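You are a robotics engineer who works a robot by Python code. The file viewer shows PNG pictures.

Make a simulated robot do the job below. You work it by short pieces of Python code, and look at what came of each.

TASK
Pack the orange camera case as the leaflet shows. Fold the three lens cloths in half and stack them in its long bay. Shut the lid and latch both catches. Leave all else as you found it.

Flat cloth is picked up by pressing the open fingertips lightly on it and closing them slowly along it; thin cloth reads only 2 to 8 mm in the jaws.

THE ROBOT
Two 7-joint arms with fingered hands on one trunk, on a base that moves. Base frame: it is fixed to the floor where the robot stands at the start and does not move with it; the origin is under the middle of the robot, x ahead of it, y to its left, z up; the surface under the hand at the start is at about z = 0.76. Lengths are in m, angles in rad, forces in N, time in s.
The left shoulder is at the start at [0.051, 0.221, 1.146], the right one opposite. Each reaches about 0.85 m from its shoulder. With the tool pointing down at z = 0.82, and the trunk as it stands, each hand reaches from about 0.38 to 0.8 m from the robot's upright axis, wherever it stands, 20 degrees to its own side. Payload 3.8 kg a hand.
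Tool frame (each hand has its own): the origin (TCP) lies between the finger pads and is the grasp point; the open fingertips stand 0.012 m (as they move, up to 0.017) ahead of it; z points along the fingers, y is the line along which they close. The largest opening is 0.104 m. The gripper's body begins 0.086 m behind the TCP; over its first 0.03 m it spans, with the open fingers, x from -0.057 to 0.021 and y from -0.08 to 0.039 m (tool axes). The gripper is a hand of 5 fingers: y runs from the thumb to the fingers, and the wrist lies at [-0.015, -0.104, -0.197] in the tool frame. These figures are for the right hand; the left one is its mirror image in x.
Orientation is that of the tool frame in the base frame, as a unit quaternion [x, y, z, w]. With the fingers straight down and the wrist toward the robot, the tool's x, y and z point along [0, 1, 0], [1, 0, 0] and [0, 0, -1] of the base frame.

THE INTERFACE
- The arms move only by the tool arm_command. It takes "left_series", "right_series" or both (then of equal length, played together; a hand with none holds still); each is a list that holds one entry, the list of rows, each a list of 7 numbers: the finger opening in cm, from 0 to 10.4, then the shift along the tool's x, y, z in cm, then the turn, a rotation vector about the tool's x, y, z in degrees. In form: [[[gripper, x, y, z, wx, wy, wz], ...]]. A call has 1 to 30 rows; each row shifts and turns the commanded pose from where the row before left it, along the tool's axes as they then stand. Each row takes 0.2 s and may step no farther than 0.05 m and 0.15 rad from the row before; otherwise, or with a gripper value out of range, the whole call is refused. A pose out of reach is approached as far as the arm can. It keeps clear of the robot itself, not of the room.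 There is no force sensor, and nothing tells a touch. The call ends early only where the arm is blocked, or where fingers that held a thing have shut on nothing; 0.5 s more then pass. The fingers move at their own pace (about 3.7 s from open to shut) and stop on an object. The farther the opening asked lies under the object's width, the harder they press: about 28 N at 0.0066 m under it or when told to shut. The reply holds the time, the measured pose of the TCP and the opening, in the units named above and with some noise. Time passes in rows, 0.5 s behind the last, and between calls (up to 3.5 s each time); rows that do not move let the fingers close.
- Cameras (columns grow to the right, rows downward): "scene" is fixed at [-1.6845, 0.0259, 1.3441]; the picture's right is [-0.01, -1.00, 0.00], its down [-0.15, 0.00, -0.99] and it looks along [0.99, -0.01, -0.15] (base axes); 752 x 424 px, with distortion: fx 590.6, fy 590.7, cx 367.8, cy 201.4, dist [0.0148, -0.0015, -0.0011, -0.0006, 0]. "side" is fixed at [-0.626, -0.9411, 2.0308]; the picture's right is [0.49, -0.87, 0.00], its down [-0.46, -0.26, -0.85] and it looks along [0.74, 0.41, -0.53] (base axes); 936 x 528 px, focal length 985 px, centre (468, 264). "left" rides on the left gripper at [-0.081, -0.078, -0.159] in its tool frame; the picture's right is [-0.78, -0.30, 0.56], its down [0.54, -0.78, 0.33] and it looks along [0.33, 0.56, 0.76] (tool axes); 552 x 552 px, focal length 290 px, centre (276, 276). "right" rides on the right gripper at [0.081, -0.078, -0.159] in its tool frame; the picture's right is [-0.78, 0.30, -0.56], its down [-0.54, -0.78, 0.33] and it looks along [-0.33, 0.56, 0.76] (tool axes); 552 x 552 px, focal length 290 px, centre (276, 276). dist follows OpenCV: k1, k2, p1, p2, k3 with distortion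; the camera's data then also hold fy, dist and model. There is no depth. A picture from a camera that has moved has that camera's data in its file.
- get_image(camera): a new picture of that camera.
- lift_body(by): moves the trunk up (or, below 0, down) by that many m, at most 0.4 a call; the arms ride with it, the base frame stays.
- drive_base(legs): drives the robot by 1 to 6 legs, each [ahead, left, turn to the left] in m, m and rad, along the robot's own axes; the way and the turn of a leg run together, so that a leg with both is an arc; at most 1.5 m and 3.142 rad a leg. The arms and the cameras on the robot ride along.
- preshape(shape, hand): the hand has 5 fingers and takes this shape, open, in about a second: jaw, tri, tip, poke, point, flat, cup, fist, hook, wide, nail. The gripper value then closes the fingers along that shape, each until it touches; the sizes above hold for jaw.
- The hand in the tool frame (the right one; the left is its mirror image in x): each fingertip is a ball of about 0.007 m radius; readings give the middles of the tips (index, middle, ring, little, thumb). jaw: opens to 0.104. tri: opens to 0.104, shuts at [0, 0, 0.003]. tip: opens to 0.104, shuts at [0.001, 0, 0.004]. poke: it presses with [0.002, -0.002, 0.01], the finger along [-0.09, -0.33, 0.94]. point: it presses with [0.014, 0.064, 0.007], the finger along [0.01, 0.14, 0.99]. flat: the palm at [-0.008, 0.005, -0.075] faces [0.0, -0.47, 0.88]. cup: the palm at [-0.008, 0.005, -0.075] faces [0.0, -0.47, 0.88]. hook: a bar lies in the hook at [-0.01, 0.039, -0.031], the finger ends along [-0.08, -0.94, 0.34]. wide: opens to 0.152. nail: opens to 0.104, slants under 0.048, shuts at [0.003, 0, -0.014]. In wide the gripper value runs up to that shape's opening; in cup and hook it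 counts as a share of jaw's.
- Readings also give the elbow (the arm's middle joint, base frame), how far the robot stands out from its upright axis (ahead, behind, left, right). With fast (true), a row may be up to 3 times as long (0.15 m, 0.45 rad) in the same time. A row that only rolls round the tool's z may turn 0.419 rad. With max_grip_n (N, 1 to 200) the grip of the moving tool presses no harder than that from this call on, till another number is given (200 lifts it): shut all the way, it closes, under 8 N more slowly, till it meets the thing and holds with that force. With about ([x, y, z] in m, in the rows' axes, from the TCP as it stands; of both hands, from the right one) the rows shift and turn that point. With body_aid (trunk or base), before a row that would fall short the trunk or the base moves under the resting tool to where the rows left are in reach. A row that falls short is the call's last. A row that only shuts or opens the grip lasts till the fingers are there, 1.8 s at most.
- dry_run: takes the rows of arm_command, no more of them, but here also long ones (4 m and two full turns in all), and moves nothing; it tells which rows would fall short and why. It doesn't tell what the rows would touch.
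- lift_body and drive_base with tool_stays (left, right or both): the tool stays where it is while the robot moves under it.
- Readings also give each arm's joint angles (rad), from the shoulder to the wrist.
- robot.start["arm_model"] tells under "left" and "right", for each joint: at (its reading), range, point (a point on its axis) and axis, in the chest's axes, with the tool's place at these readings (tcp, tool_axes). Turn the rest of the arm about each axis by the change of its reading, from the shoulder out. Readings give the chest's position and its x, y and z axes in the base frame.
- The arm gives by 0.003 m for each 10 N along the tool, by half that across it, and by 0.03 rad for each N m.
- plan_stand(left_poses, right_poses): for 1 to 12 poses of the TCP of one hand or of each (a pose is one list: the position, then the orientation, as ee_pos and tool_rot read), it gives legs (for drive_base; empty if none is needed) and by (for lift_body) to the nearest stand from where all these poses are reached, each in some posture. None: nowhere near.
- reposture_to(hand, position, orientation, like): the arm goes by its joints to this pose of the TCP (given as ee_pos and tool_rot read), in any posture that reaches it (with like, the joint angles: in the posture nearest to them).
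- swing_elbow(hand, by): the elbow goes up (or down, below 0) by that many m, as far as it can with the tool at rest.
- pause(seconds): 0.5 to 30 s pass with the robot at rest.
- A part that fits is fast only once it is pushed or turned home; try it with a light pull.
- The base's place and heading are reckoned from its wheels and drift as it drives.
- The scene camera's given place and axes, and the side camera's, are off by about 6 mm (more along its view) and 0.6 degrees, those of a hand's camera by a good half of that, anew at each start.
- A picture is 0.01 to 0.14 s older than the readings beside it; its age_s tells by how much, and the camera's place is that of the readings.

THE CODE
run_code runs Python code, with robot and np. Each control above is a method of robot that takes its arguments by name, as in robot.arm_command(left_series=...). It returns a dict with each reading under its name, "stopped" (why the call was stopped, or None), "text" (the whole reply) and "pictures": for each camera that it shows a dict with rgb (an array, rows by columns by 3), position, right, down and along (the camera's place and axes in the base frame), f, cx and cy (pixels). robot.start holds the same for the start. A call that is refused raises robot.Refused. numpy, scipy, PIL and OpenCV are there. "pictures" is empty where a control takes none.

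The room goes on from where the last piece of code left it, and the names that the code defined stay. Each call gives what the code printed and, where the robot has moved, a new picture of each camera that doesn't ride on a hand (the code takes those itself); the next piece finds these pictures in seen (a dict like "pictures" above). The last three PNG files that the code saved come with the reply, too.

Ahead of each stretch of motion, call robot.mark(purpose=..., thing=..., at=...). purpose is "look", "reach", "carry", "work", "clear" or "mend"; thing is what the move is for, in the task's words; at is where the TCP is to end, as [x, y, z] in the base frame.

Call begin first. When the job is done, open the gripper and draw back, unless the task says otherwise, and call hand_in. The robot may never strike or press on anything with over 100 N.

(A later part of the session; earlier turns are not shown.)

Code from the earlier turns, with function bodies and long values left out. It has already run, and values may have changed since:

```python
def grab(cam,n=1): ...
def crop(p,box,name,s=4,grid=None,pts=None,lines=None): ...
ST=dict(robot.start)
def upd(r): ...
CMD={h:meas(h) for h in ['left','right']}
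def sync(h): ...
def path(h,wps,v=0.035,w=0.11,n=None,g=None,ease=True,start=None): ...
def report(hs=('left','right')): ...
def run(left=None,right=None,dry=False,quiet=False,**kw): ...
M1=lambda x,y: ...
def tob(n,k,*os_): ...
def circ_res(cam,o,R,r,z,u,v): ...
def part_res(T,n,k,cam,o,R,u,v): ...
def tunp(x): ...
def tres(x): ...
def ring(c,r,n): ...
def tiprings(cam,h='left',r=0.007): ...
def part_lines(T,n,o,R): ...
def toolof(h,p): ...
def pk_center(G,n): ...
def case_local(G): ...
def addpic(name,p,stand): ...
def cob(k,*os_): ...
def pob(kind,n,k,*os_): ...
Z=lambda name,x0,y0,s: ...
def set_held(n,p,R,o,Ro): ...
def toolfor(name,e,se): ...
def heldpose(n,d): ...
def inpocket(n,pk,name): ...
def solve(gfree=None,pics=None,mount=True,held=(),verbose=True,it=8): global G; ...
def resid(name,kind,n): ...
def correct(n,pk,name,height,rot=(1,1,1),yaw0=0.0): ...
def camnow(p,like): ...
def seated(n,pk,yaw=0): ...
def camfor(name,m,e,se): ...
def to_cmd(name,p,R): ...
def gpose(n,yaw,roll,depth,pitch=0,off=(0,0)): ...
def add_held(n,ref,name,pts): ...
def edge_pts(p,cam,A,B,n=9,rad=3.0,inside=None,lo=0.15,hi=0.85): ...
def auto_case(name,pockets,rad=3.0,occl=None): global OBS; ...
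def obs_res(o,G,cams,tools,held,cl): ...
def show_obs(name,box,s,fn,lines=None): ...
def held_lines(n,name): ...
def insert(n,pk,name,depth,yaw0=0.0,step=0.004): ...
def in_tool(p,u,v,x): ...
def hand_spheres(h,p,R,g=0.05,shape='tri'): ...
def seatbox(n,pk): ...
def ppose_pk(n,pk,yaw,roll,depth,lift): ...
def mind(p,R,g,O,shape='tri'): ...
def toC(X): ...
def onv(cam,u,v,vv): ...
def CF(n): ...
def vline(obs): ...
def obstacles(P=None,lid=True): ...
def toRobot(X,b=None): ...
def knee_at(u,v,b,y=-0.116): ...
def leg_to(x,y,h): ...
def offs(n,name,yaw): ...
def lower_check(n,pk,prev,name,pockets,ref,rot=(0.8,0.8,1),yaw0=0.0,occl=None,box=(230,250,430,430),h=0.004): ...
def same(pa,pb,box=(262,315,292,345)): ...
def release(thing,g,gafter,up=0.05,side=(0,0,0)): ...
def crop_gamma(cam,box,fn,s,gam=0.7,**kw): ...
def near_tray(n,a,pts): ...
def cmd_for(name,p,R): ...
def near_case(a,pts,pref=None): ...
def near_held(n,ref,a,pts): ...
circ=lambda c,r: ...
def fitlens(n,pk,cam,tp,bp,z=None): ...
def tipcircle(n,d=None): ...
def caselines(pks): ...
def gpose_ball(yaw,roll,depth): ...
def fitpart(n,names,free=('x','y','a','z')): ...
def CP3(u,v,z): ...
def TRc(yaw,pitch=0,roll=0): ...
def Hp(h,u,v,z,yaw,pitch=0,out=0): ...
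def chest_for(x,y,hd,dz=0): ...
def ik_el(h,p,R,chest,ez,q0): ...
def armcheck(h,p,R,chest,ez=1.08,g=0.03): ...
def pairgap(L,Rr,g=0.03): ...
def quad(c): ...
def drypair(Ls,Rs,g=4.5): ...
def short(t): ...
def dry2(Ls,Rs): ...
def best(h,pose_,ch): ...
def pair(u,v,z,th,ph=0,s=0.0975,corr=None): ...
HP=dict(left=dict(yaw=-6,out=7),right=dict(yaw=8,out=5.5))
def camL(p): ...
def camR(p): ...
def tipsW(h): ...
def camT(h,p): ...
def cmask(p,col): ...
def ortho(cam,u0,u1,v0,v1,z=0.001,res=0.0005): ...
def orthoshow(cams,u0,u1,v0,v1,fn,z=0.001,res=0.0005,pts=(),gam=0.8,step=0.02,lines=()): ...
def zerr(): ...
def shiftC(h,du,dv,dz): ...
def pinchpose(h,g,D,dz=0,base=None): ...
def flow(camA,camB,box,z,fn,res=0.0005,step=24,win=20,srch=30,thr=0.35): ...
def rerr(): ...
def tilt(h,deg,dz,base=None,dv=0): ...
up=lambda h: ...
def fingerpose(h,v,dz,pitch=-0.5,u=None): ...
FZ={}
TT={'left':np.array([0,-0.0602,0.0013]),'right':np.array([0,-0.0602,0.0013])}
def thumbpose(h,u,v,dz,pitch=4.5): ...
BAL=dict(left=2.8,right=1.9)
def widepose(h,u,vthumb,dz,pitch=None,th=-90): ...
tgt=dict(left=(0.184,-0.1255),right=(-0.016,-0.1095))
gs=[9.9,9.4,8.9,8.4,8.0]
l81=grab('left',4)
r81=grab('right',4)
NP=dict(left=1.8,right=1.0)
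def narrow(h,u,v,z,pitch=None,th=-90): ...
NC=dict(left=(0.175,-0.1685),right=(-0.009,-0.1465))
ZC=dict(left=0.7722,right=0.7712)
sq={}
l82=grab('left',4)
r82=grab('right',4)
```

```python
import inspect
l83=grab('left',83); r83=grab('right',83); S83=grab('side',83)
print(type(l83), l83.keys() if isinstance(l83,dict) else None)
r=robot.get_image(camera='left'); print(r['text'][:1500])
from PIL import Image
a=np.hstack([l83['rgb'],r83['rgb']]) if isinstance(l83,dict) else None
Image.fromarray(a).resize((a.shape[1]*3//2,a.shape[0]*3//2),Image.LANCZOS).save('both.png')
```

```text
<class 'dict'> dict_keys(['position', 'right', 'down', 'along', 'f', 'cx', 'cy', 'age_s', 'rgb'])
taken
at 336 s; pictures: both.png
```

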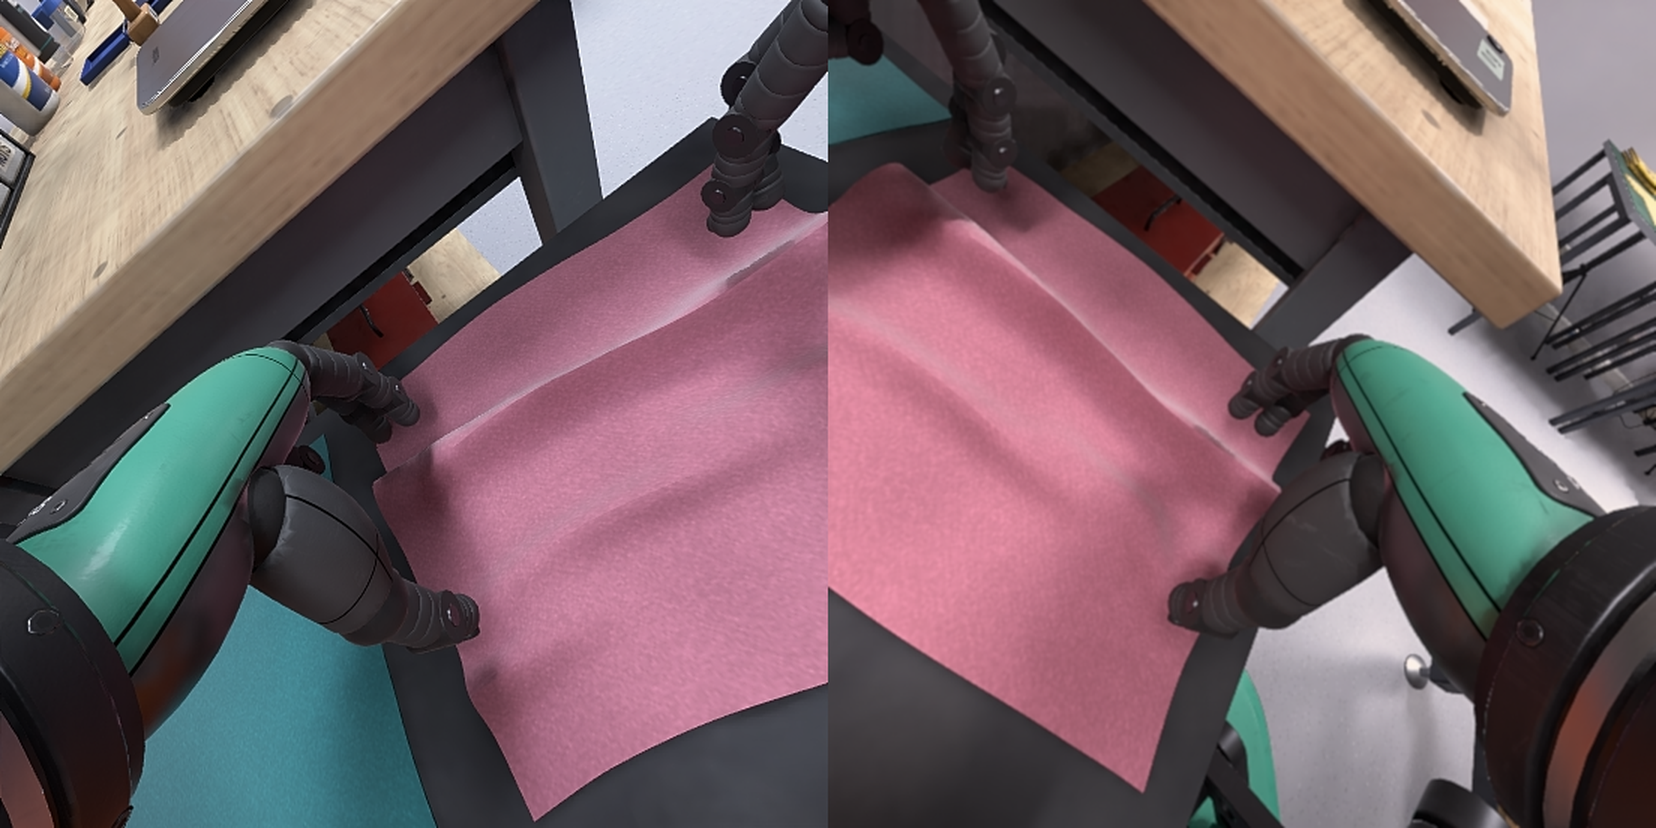

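```python
r=robot.pause(seconds=0.5); upd(r); report()
print(r['left_grip_width'],r['right_grip_width'],r['left_fingertips'],r['right_fingertips'])
print(NC,ZC,NP)
for h in ('left','right'):
    print(h,[np.round(toC(t),4) for t in tipsW(h)])
    p,R=narrow(h,*NC[h],ZC[h]); print(np.round(toC(p),4),np.round(R,3))
import dis
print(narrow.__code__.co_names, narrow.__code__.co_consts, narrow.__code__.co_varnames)
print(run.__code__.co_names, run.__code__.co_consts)
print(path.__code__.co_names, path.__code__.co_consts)
orthoshow([camT('left',l83),camT('right',r83)],-0.07,0.24,-0.30,-0.02,'o.png')
```

```text
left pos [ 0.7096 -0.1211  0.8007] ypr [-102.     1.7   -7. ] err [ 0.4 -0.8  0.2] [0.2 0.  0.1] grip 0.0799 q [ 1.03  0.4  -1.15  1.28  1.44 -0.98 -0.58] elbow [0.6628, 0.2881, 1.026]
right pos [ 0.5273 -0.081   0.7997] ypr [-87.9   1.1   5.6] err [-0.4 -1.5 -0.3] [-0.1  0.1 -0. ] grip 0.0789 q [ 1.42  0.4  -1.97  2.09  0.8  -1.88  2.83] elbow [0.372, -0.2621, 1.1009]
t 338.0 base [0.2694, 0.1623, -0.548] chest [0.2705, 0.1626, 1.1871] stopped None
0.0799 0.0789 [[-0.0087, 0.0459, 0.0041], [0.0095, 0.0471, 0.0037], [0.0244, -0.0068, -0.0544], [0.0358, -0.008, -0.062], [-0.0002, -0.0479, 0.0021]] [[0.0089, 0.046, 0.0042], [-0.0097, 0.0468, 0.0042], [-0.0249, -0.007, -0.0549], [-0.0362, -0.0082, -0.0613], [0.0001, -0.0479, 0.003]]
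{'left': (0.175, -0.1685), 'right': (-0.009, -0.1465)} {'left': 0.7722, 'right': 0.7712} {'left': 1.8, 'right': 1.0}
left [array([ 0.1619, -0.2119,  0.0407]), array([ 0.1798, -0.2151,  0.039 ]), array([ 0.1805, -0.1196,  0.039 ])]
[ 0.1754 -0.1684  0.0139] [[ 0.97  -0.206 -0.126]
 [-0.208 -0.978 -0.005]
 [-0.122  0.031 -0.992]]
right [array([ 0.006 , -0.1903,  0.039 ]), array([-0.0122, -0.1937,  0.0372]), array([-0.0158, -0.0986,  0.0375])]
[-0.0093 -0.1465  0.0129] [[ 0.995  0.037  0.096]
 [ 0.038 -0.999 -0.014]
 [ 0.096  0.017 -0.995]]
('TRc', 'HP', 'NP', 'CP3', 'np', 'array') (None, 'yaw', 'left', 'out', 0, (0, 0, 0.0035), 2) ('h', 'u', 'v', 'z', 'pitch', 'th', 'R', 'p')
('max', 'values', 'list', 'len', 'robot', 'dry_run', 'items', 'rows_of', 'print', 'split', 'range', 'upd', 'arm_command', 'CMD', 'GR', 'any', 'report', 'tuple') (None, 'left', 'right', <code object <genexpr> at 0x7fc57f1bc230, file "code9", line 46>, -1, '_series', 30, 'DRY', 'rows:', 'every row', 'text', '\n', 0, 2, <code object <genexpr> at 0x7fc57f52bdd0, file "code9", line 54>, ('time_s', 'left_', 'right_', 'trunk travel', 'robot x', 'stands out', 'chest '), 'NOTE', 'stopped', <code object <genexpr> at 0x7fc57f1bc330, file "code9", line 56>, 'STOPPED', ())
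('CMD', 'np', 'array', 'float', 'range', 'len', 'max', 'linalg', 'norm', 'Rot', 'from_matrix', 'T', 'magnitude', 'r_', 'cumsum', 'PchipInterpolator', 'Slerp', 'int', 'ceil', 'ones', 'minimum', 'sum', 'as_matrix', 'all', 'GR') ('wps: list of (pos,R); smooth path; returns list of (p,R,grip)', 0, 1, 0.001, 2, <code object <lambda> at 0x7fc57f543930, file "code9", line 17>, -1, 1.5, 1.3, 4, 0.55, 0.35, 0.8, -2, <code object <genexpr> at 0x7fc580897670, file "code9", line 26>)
at 338 s; pictures: scene, side, o.png
```

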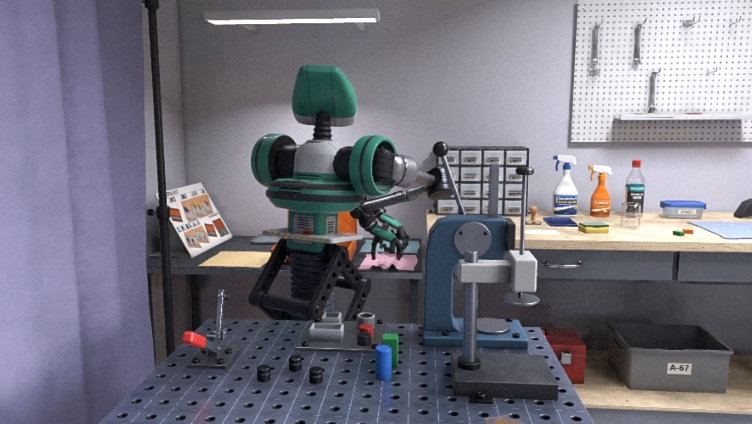

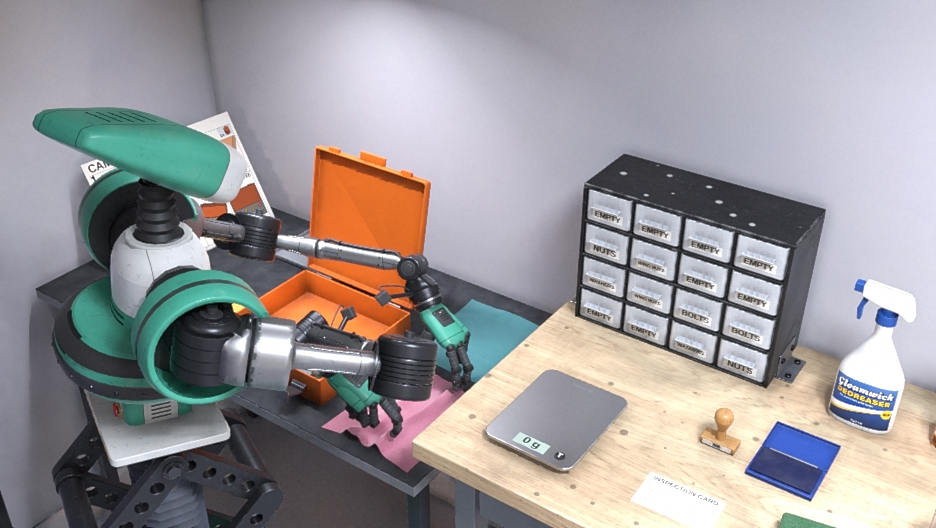

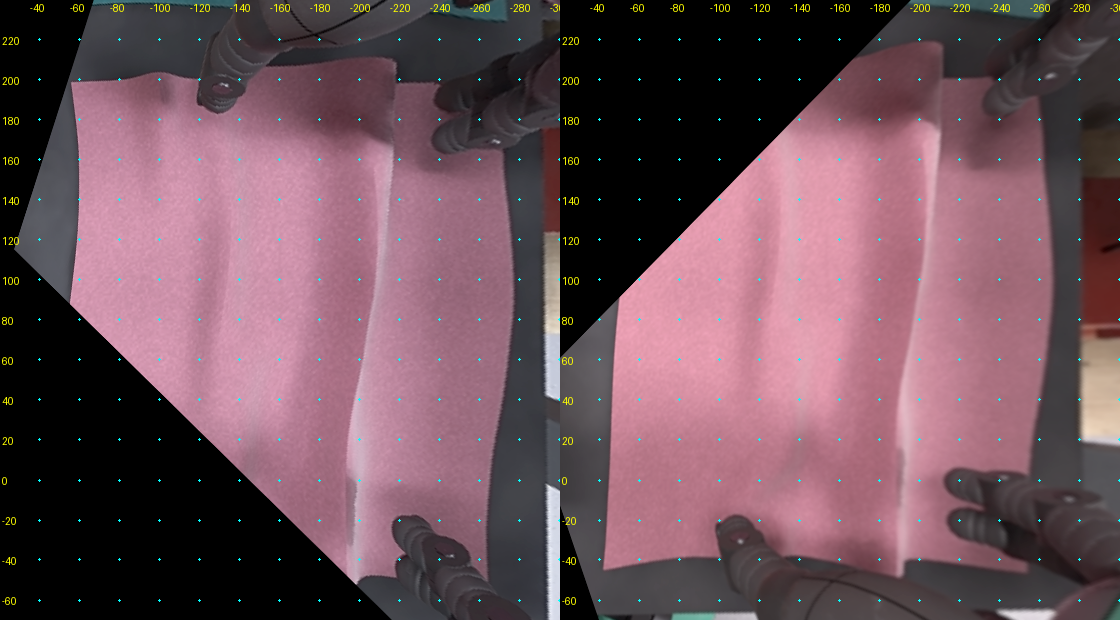

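```python
HS=('left','right')
robot.mark(purpose='reach',thing='pink lens cloth, centre line',at=narrow('left',*NC['left'],ZC['left'])[0].tolist())
seq={h:[(CMD[h][0],CMD[h][1],3.7)] for h in HS}
run(seq['left'],seq['right'],max_grip_n=200)
print([ST[h+'_grip_width'] for h in HS])
```

```text
NOTE ["left joints allow a turn about the tool's z of: [0.873, -2.793]", "right joints allow a turn about the tool's z of: [0.349, -2.269]"]
left pos [ 0.7096 -0.1211  0.8007] ypr [-102.     1.7   -7. ] err [ 0.4 -0.8  0.2] [0.2 0.  0.1] grip 0.0357 q [ 1.03  0.4  -1.15  1.28  1.44 -0.98 -0.58] elbow [0.6628, 0.2881, 1.026]
right pos [ 0.5273 -0.081   0.7997] ypr [-87.9   1.1   5.6] err [-0.4 -1.5 -0.3] [-0.1  0.1 -0. ] grip 0.0364 q [ 1.42  0.4  -1.97  2.09  0.8  -1.88  2.83] elbow [0.372, -0.2621, 1.1009]
t 340.4 base [0.2694, 0.1623, -0.548] chest [0.2705, 0.1626, 1.1871] stopped None
[0.0357, 0.0364]
at 340 s; pictures: scene, side
```

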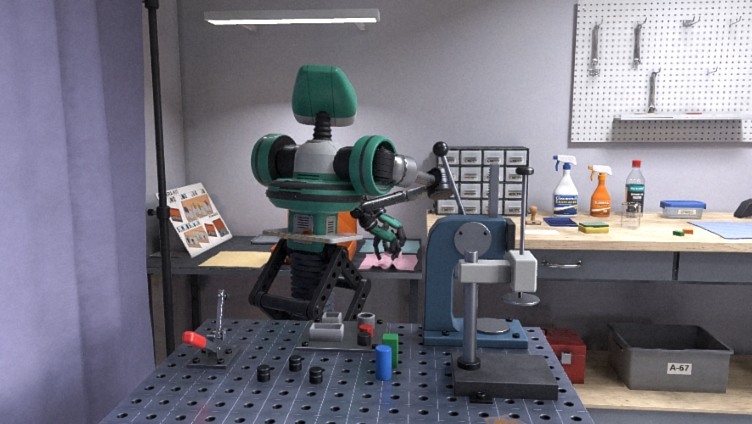

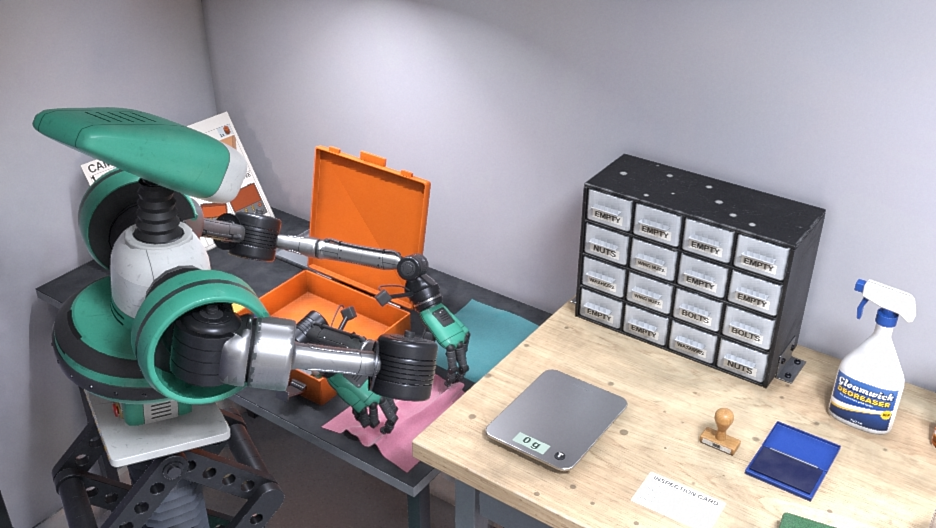

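```python
for h in HS: print(h, ST[h+'_fingertips'], [np.round(toC(t),4) for t in tipsW(h)])
def both(tg,n=None,g=None,v=0.035,**kw):
    s={h:path(h,tg[h],v=v,n=n,g=(g if g is None or not isinstance(g,dict) else g[h])) for h in HS}
    return s
tg={h:[narrow(h,*NC[h],ZC[h]+0.001)] for h in HS}
s=both(tg,n=5)
print([np.round(toC(x[0]),4) for x in s['left']])
run(s['left'],s['right'],quiet=True)
report(); print(zerr())
for h in HS: print(h,[np.round(toC(t),4) for t in tipsW(h)])
l84=grab('left',2); r84=grab('right',2)
def two(l,r,fn='both.png',box=None,s=1.5):
    if box is None: a=np.hstack([l['rgb'],r['rgb']])
    else:
        x0,y0,x1,y1=box; a=np.hstack([l['rgb'][y0:y1,x0:x1],r['rgb'][y0:y1,552-x1:552-x0]])
    a=(255*(a/255.)**0.8).astype(np.uint8)
    Image.fromarray(a).resize((int(a.shape[1]*s),int(a.shape[0]*s)),Image.LANCZOS).save(fn)
two(l84,r84)
```

```text
left [[-0.0091, 0.0256, 0.0041], [0.0078, 0.026, 0.0037], [0.0244, -0.0068, -0.0544], [0.0358, -0.008, -0.062], [0.0008, -0.026, 0.0034]] [array([ 0.1637, -0.1917,  0.0402]), array([ 0.1804, -0.1939,  0.0386]), array([ 0.179 , -0.1415,  0.0382])]
right [[0.0075, 0.0257, 0.0038], [-0.0091, 0.0249, 0.0044], [-0.0249, -0.007, -0.0549], [-0.0367, -0.0083, -0.0621], [-0.0001, -0.0261, 0.0034]] [array([ 0.0018, -0.1704,  0.0389]), array([-0.0146, -0.172 ,  0.0367]), array([-0.013 , -0.1202,  0.0375])]
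[array([ 0.1754, -0.1667,  0.0382]), array([ 0.1754, -0.1673,  0.0308]), array([ 0.1754, -0.1678,  0.0234]), array([ 0.1754, -0.1682,  0.0175]), array([ 0.1754, -0.1684,  0.0149])]
NOTE ["left joints allow a turn about the tool's z of: [0.698, -2.618]", "right joints allow a turn about the tool's z of: [0.349, -2.269]"]
left pos [ 0.7096 -0.1225  0.7729] ypr [-101.9    1.6   -7. ] err [ 0.6 -0.2 -0.3] [ 0.1  0.  -0.1] grip 0.036 q [ 1.    0.37 -1.16  1.21  1.44 -0.95 -0.64] elbow [0.6551, 0.2809, 1.016]
right pos [ 0.5279 -0.0822  0.7718] ypr [-87.9   1.1   5.6] err [ 0.4 -0.7 -0.4] [-0.1  0.1 -0. ] grip 0.036 q [ 1.37  0.39 -2.01  2.03  0.74 -1.84  2.83] elbow [0.371, -0.2569, 1.0869]
t 341.7 base [0.2694, 0.1624, -0.548] chest [0.2705, 0.1626, 1.1871] stopped None
{'left': np.float64(-0.3), 'right': np.float64(-0.4)}
left [array([ 0.1651, -0.1932,  0.0131]), array([ 0.1806, -0.1953,  0.0108]), array([ 0.1781, -0.1423,  0.0111])]
right [array([ 0.0025, -0.1715,  0.011 ]), array([-0.0137, -0.1734,  0.0085]), array([-0.0122, -0.1213,  0.0096])]
at 342 s; pictures: scene, side, both.png
```

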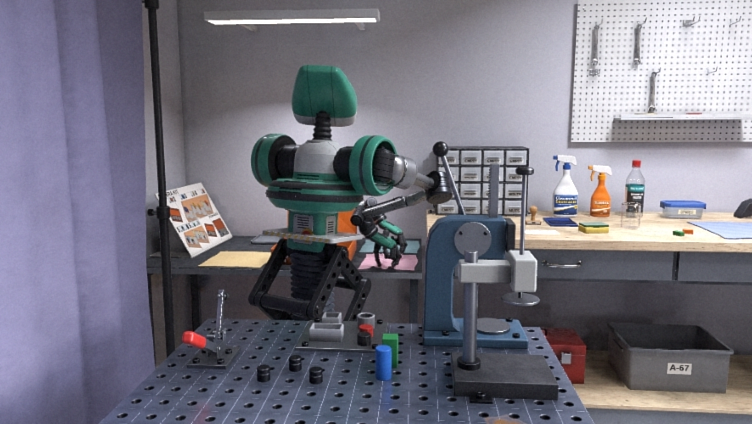

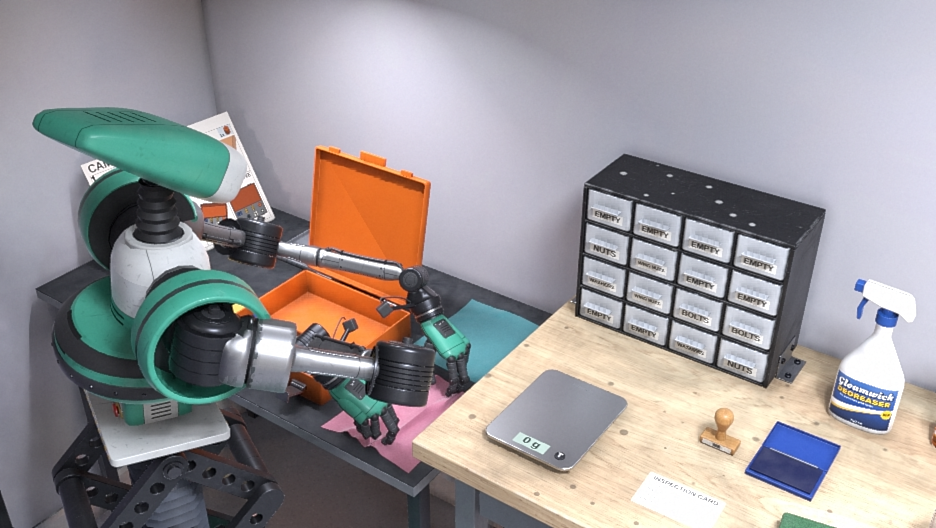

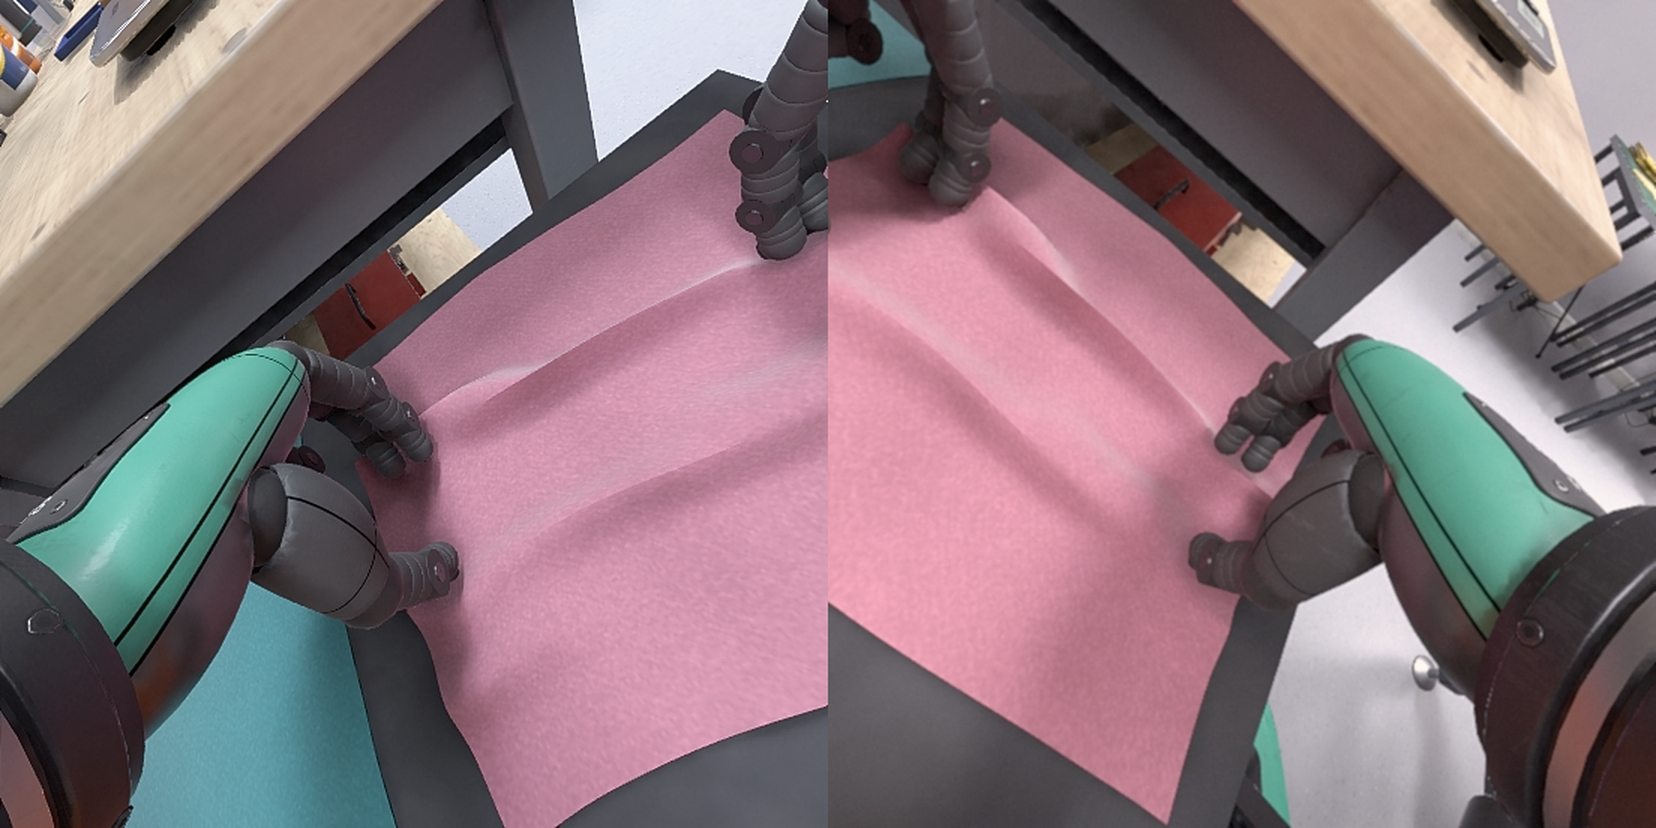

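```python
ZN={h:ZC[h]-0.0005 for h in HS}
s={h:[(*narrow(h,*NC[h],ZN[h]),3.7)] for h in HS}
run(s['left'],s['right'],quiet=True)
print(zerr(), rerr(), [ST[h+'_grip_width'] for h in HS])
for h in HS: print(h,[np.round(toC(t),4) for t in tipsW(h)])
l85=grab('left',2); r85=grab('right',2)
two(l85,r85,box=(200,200,400,450),s=4)
```

```text
NOTE ["left joints allow a turn about the tool's z of: [0.698, -2.618]", "right joints allow a turn about the tool's z of: [0.349, -2.269]"]
{'left': np.float64(0.1), 'right': np.float64(0.7)} {'left': [0.15, 0.03, -0.05], 'right': [-0.13, 0.1, -0.03]} [0.0364, 0.036]
left [array([ 0.1649, -0.1934,  0.012 ]), array([ 0.1804, -0.1955,  0.0097]), array([ 0.178 , -0.1425,  0.01  ])]
right [array([ 0.0023, -0.1715,  0.0106]), array([-0.0139, -0.1733,  0.0081]), array([-0.0124, -0.1212,  0.0092])]
at 342 s; pictures: scene, side, both.png
```

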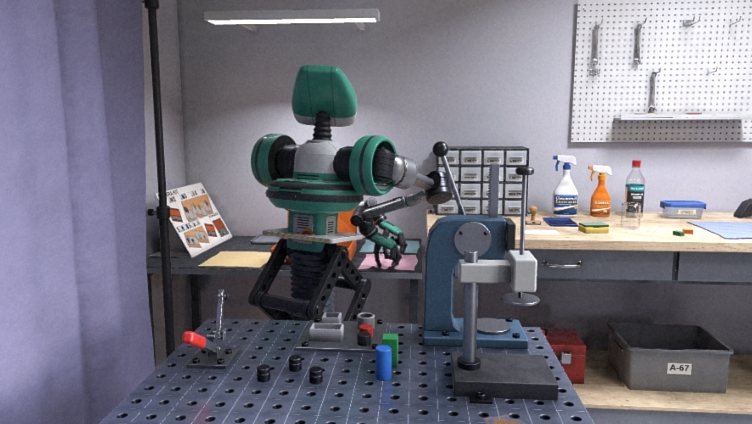

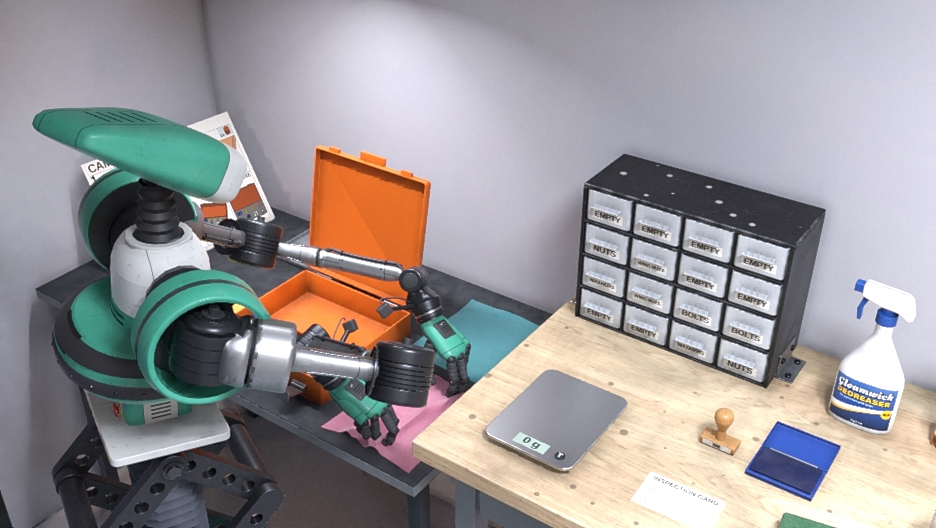

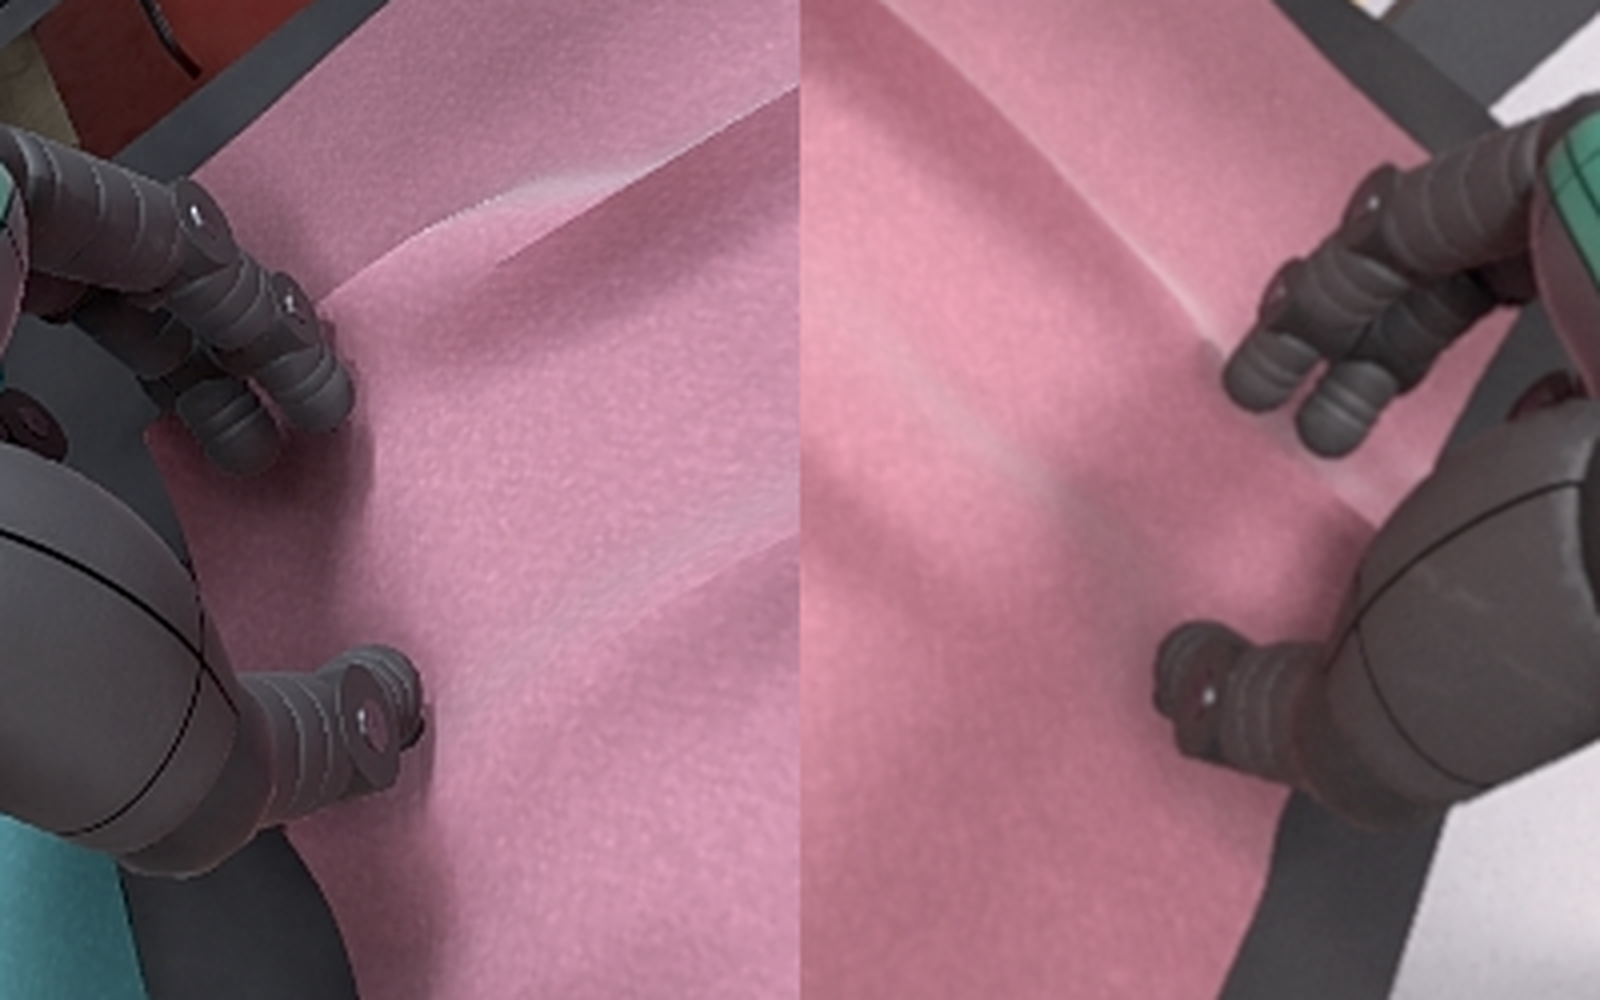

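```python
robot.mark(purpose='work',thing='pinch the pink lens cloth along its centre line',at=CMD['left'][0].tolist())
ZN['right']+=0.0003
s={h:[(*narrow(h,*NC[h],ZN[h]),g) for g in (3.3,2.9,2.5)] for h in HS}
run(s['left'],s['right'],quiet=True)
print(zerr(), rerr(), [ST[h+'_grip_width'] for h in HS], ST['stopped'])
for h in HS: print(h,[np.round(toC(t),4) for t in tipsW(h)])
l86=grab('left',2); r86=grab('right',2)
two(l86,r86,box=(200,200,400,450),s=4)
two(l86,r86,fn='b2.png')
```

```text
NOTE ["left joints allow a turn about the tool's z of: [0.698, -2.618]", "right joints allow a turn about the tool's z of: [0.349, -2.269]"]
{'left': np.float64(-0.1), 'right': np.float64(-0.3)} {'left': [0.15, 0.03, -0.05], 'right': [-0.13, 0.1, -0.03]} [0.0252, 0.0156] None
left [array([ 0.165 , -0.1868,  0.0109]), array([ 0.1823, -0.1888,  0.0099]), array([ 0.1773, -0.1491,  0.0107])]
right [array([ 0.0008, -0.1595,  0.0106]), array([-0.0155, -0.1609,  0.0093]), array([-0.0102, -0.1383,  0.0113])]
at 344 s; pictures: scene, side, both.png, b2.png
```

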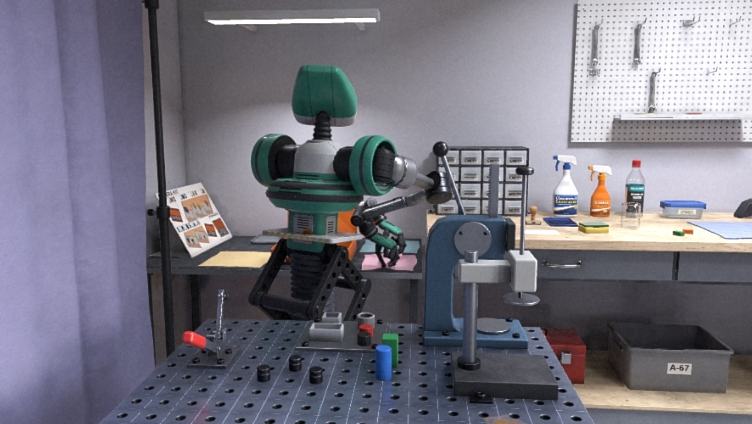

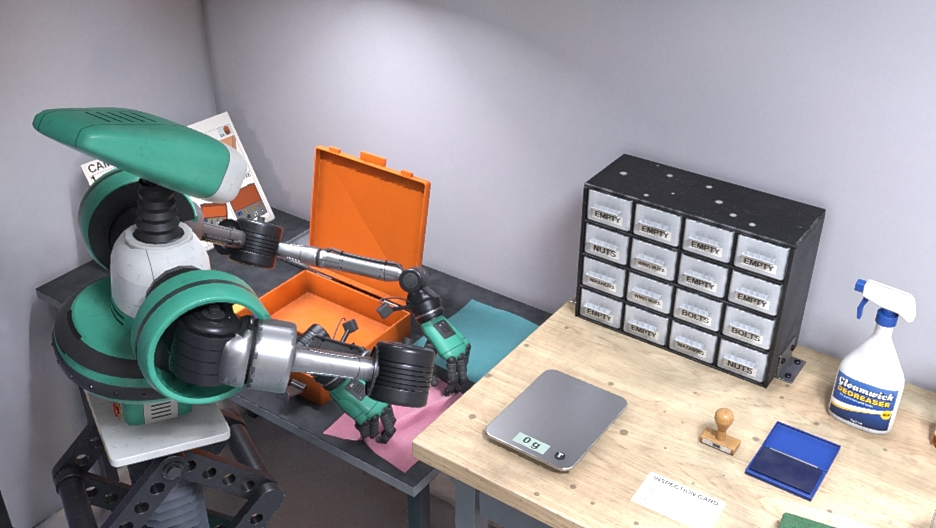

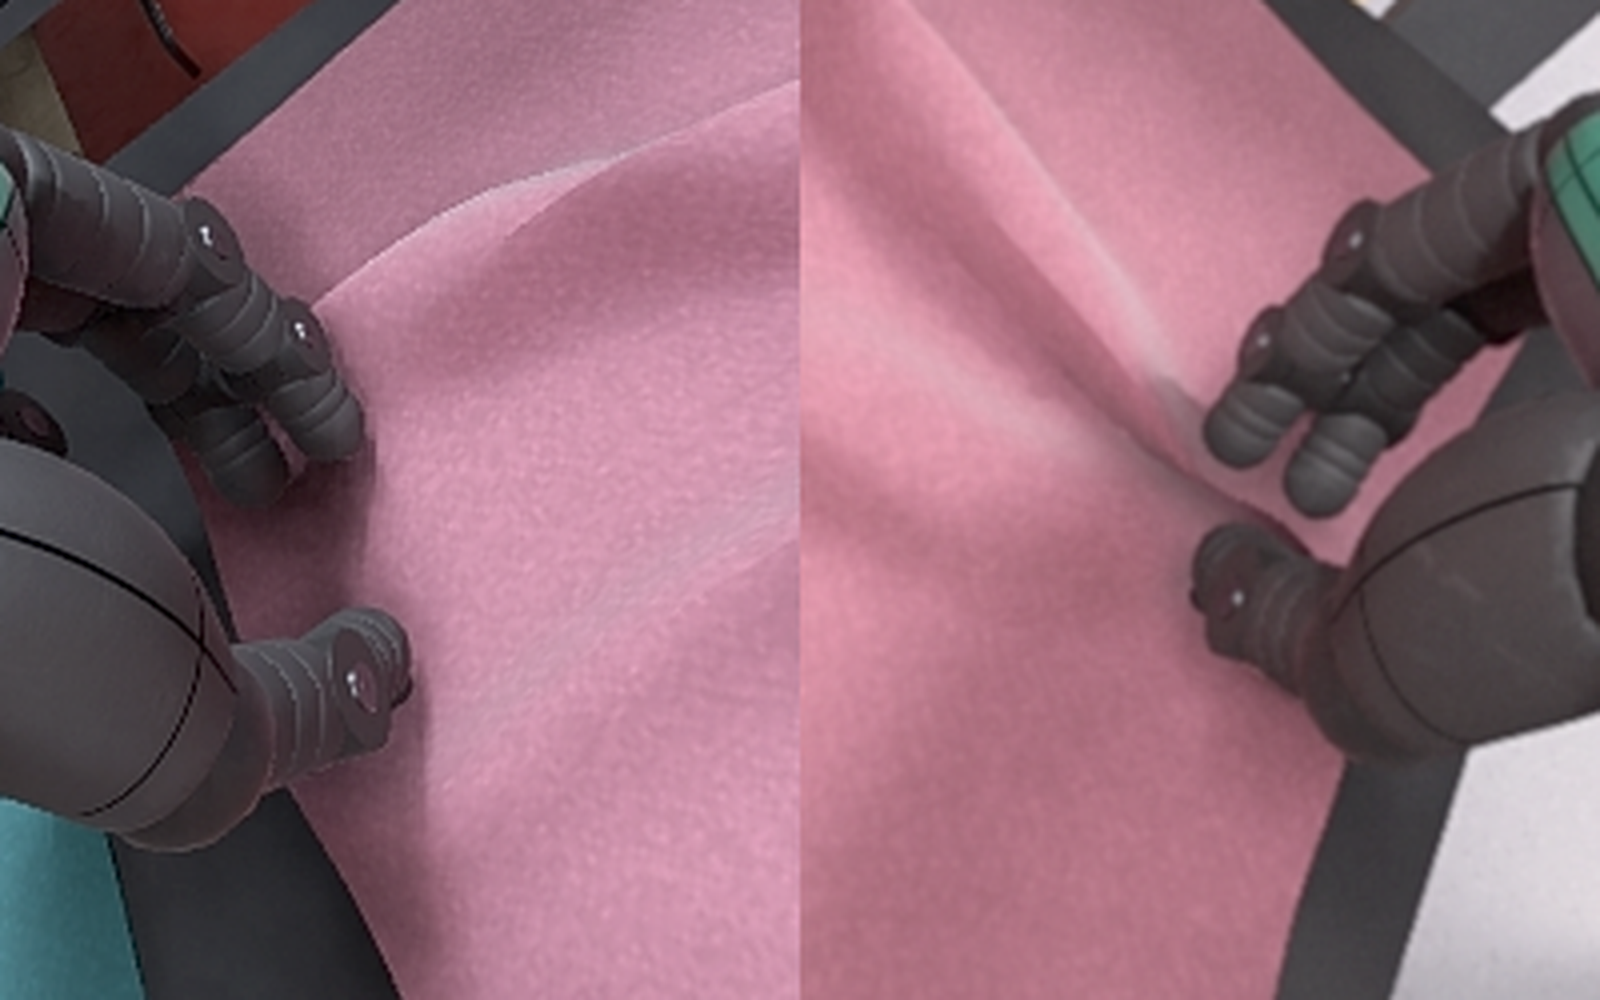

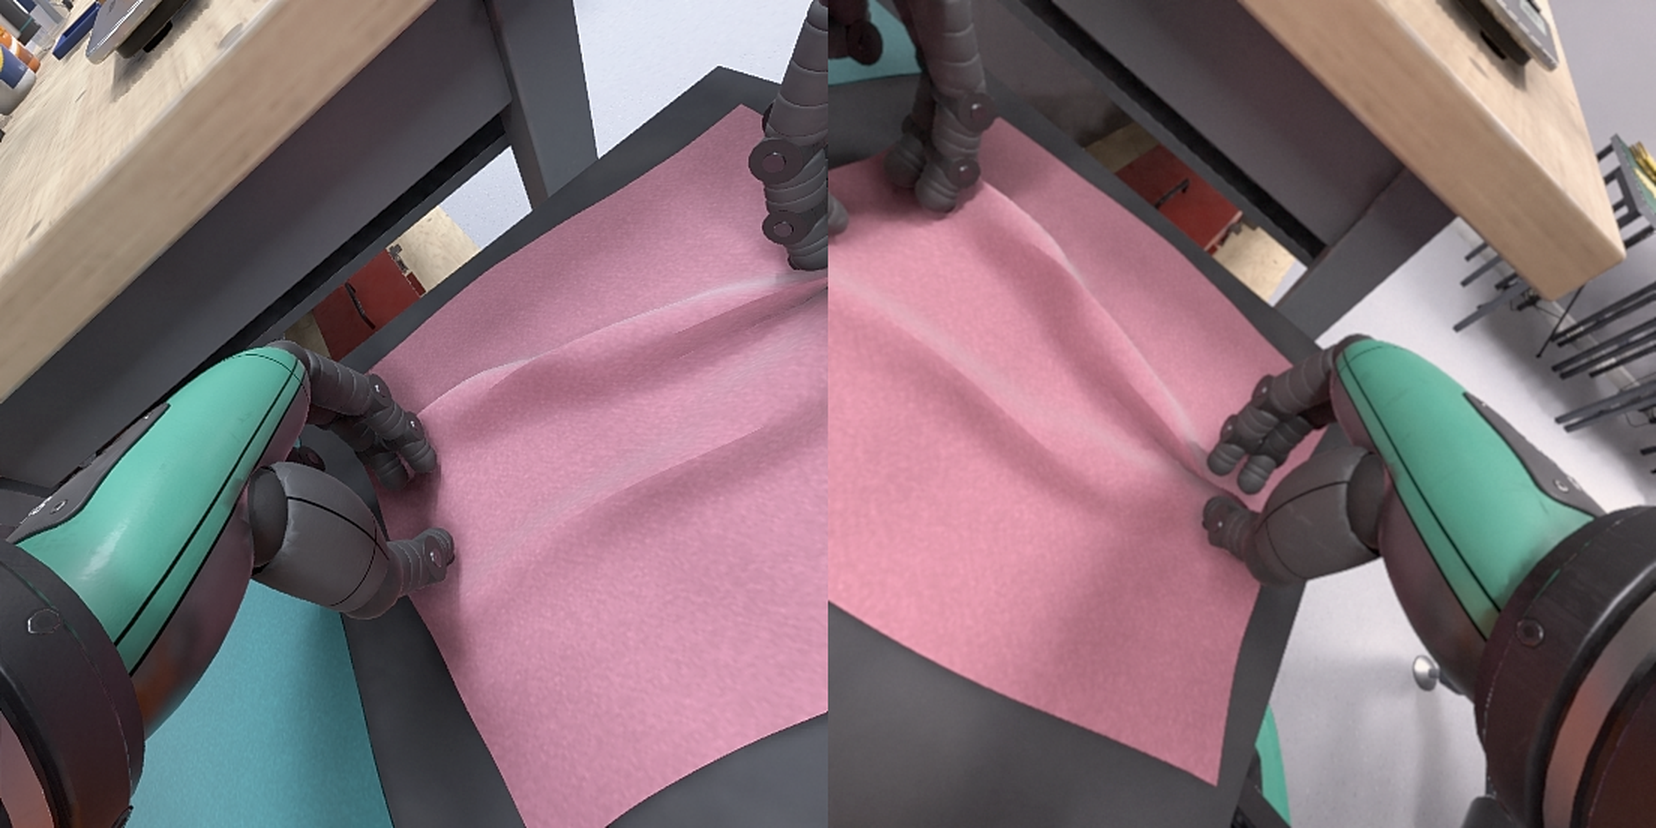

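```python
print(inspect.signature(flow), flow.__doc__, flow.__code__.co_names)
orthoshow([camT('left',l85),camT('left',l86)],0.08,0.24,-0.30,-0.04,'o.png')
orthoshow([camT('right',r85),camT('right',r86)],-0.07,0.22,-0.30,-0.02,'o2.png')
```

```text
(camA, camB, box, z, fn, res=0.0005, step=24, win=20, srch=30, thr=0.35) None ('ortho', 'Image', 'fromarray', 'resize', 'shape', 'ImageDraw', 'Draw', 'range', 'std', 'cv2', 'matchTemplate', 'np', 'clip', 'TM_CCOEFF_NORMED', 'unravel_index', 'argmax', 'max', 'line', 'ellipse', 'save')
at 344 s; pictures: o.png, o2.png
```

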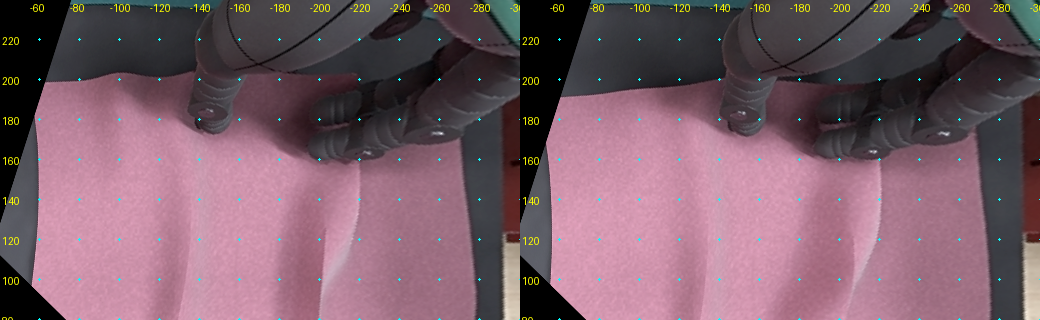

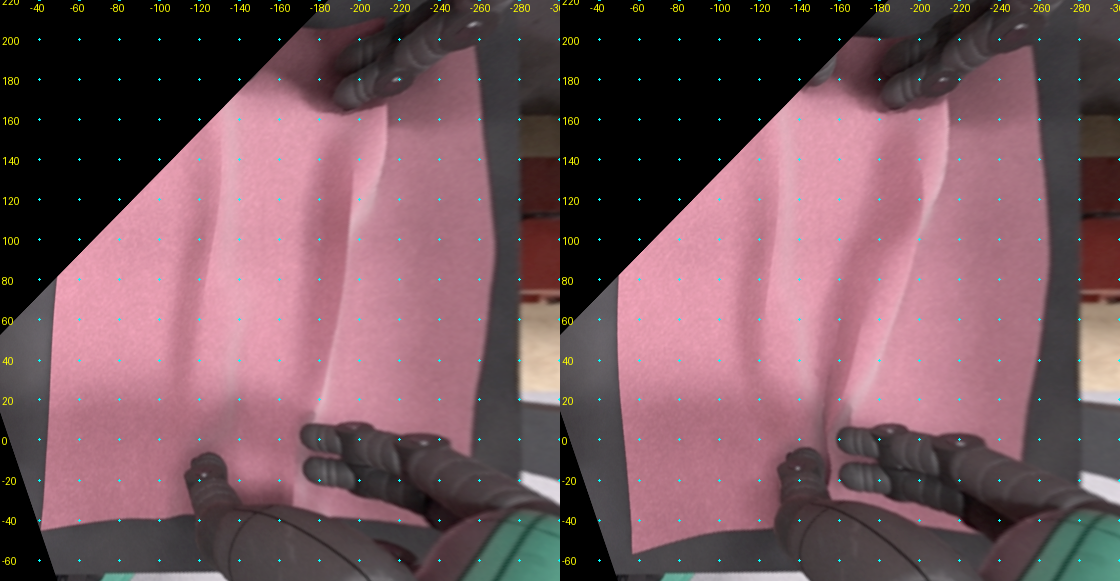

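```python
l86=grab('left',4); r86=grab('right',4)
def zoom(p,box,s,gam=0.7):
    x0,y0,x1,y1=box; a=p['rgb'][y0:y1,x0:x1].astype(float)
    a=(255*(a/255.)**gam).astype(np.uint8)
    return Image.fromarray(a).resize((int(a.shape[1]*s),int(a.shape[0]*s)),Image.BICUBIC)
def side_by(ims,fn):
    W=sum(i.width for i in ims); H=max(i.height for i in ims); o=Image.new('RGB',(W,H)); x=0
    for i in ims: o.paste(i,(x,0)); x+=i.width
    o.save(fn)
side_by([zoom(l86,(422,110,552,260),6),zoom(r86,(0,50,130,200),6)],'z.png')
S86=grab('side',4); C86=grab('scene',4)
side_by([zoom(S86,(310,350,490,480),5),zoom(C86,(345,225,435,290),9)],'z2.png')
for pt in (1.8,0.0):
    p,R=narrow('left',*NC['left'],ZN['left'],pitch=pt); print(pt,[np.round(toC(p+R@np.array(t)),4) for t in np.array(ST['left_fingertips'])[[0,1,4]]])
```

```text
1.8 [array([ 0.1646, -0.1865,  0.0111]), array([ 0.1819, -0.1884,  0.0101]), array([ 0.1768, -0.1487,  0.0108])]
0.0 [array([ 0.1646, -0.1865,  0.0105]), array([ 0.1819, -0.1884,  0.0095]), array([ 0.1768, -0.1488,  0.0114])]
at 344 s; pictures: z.png, z2.png
```

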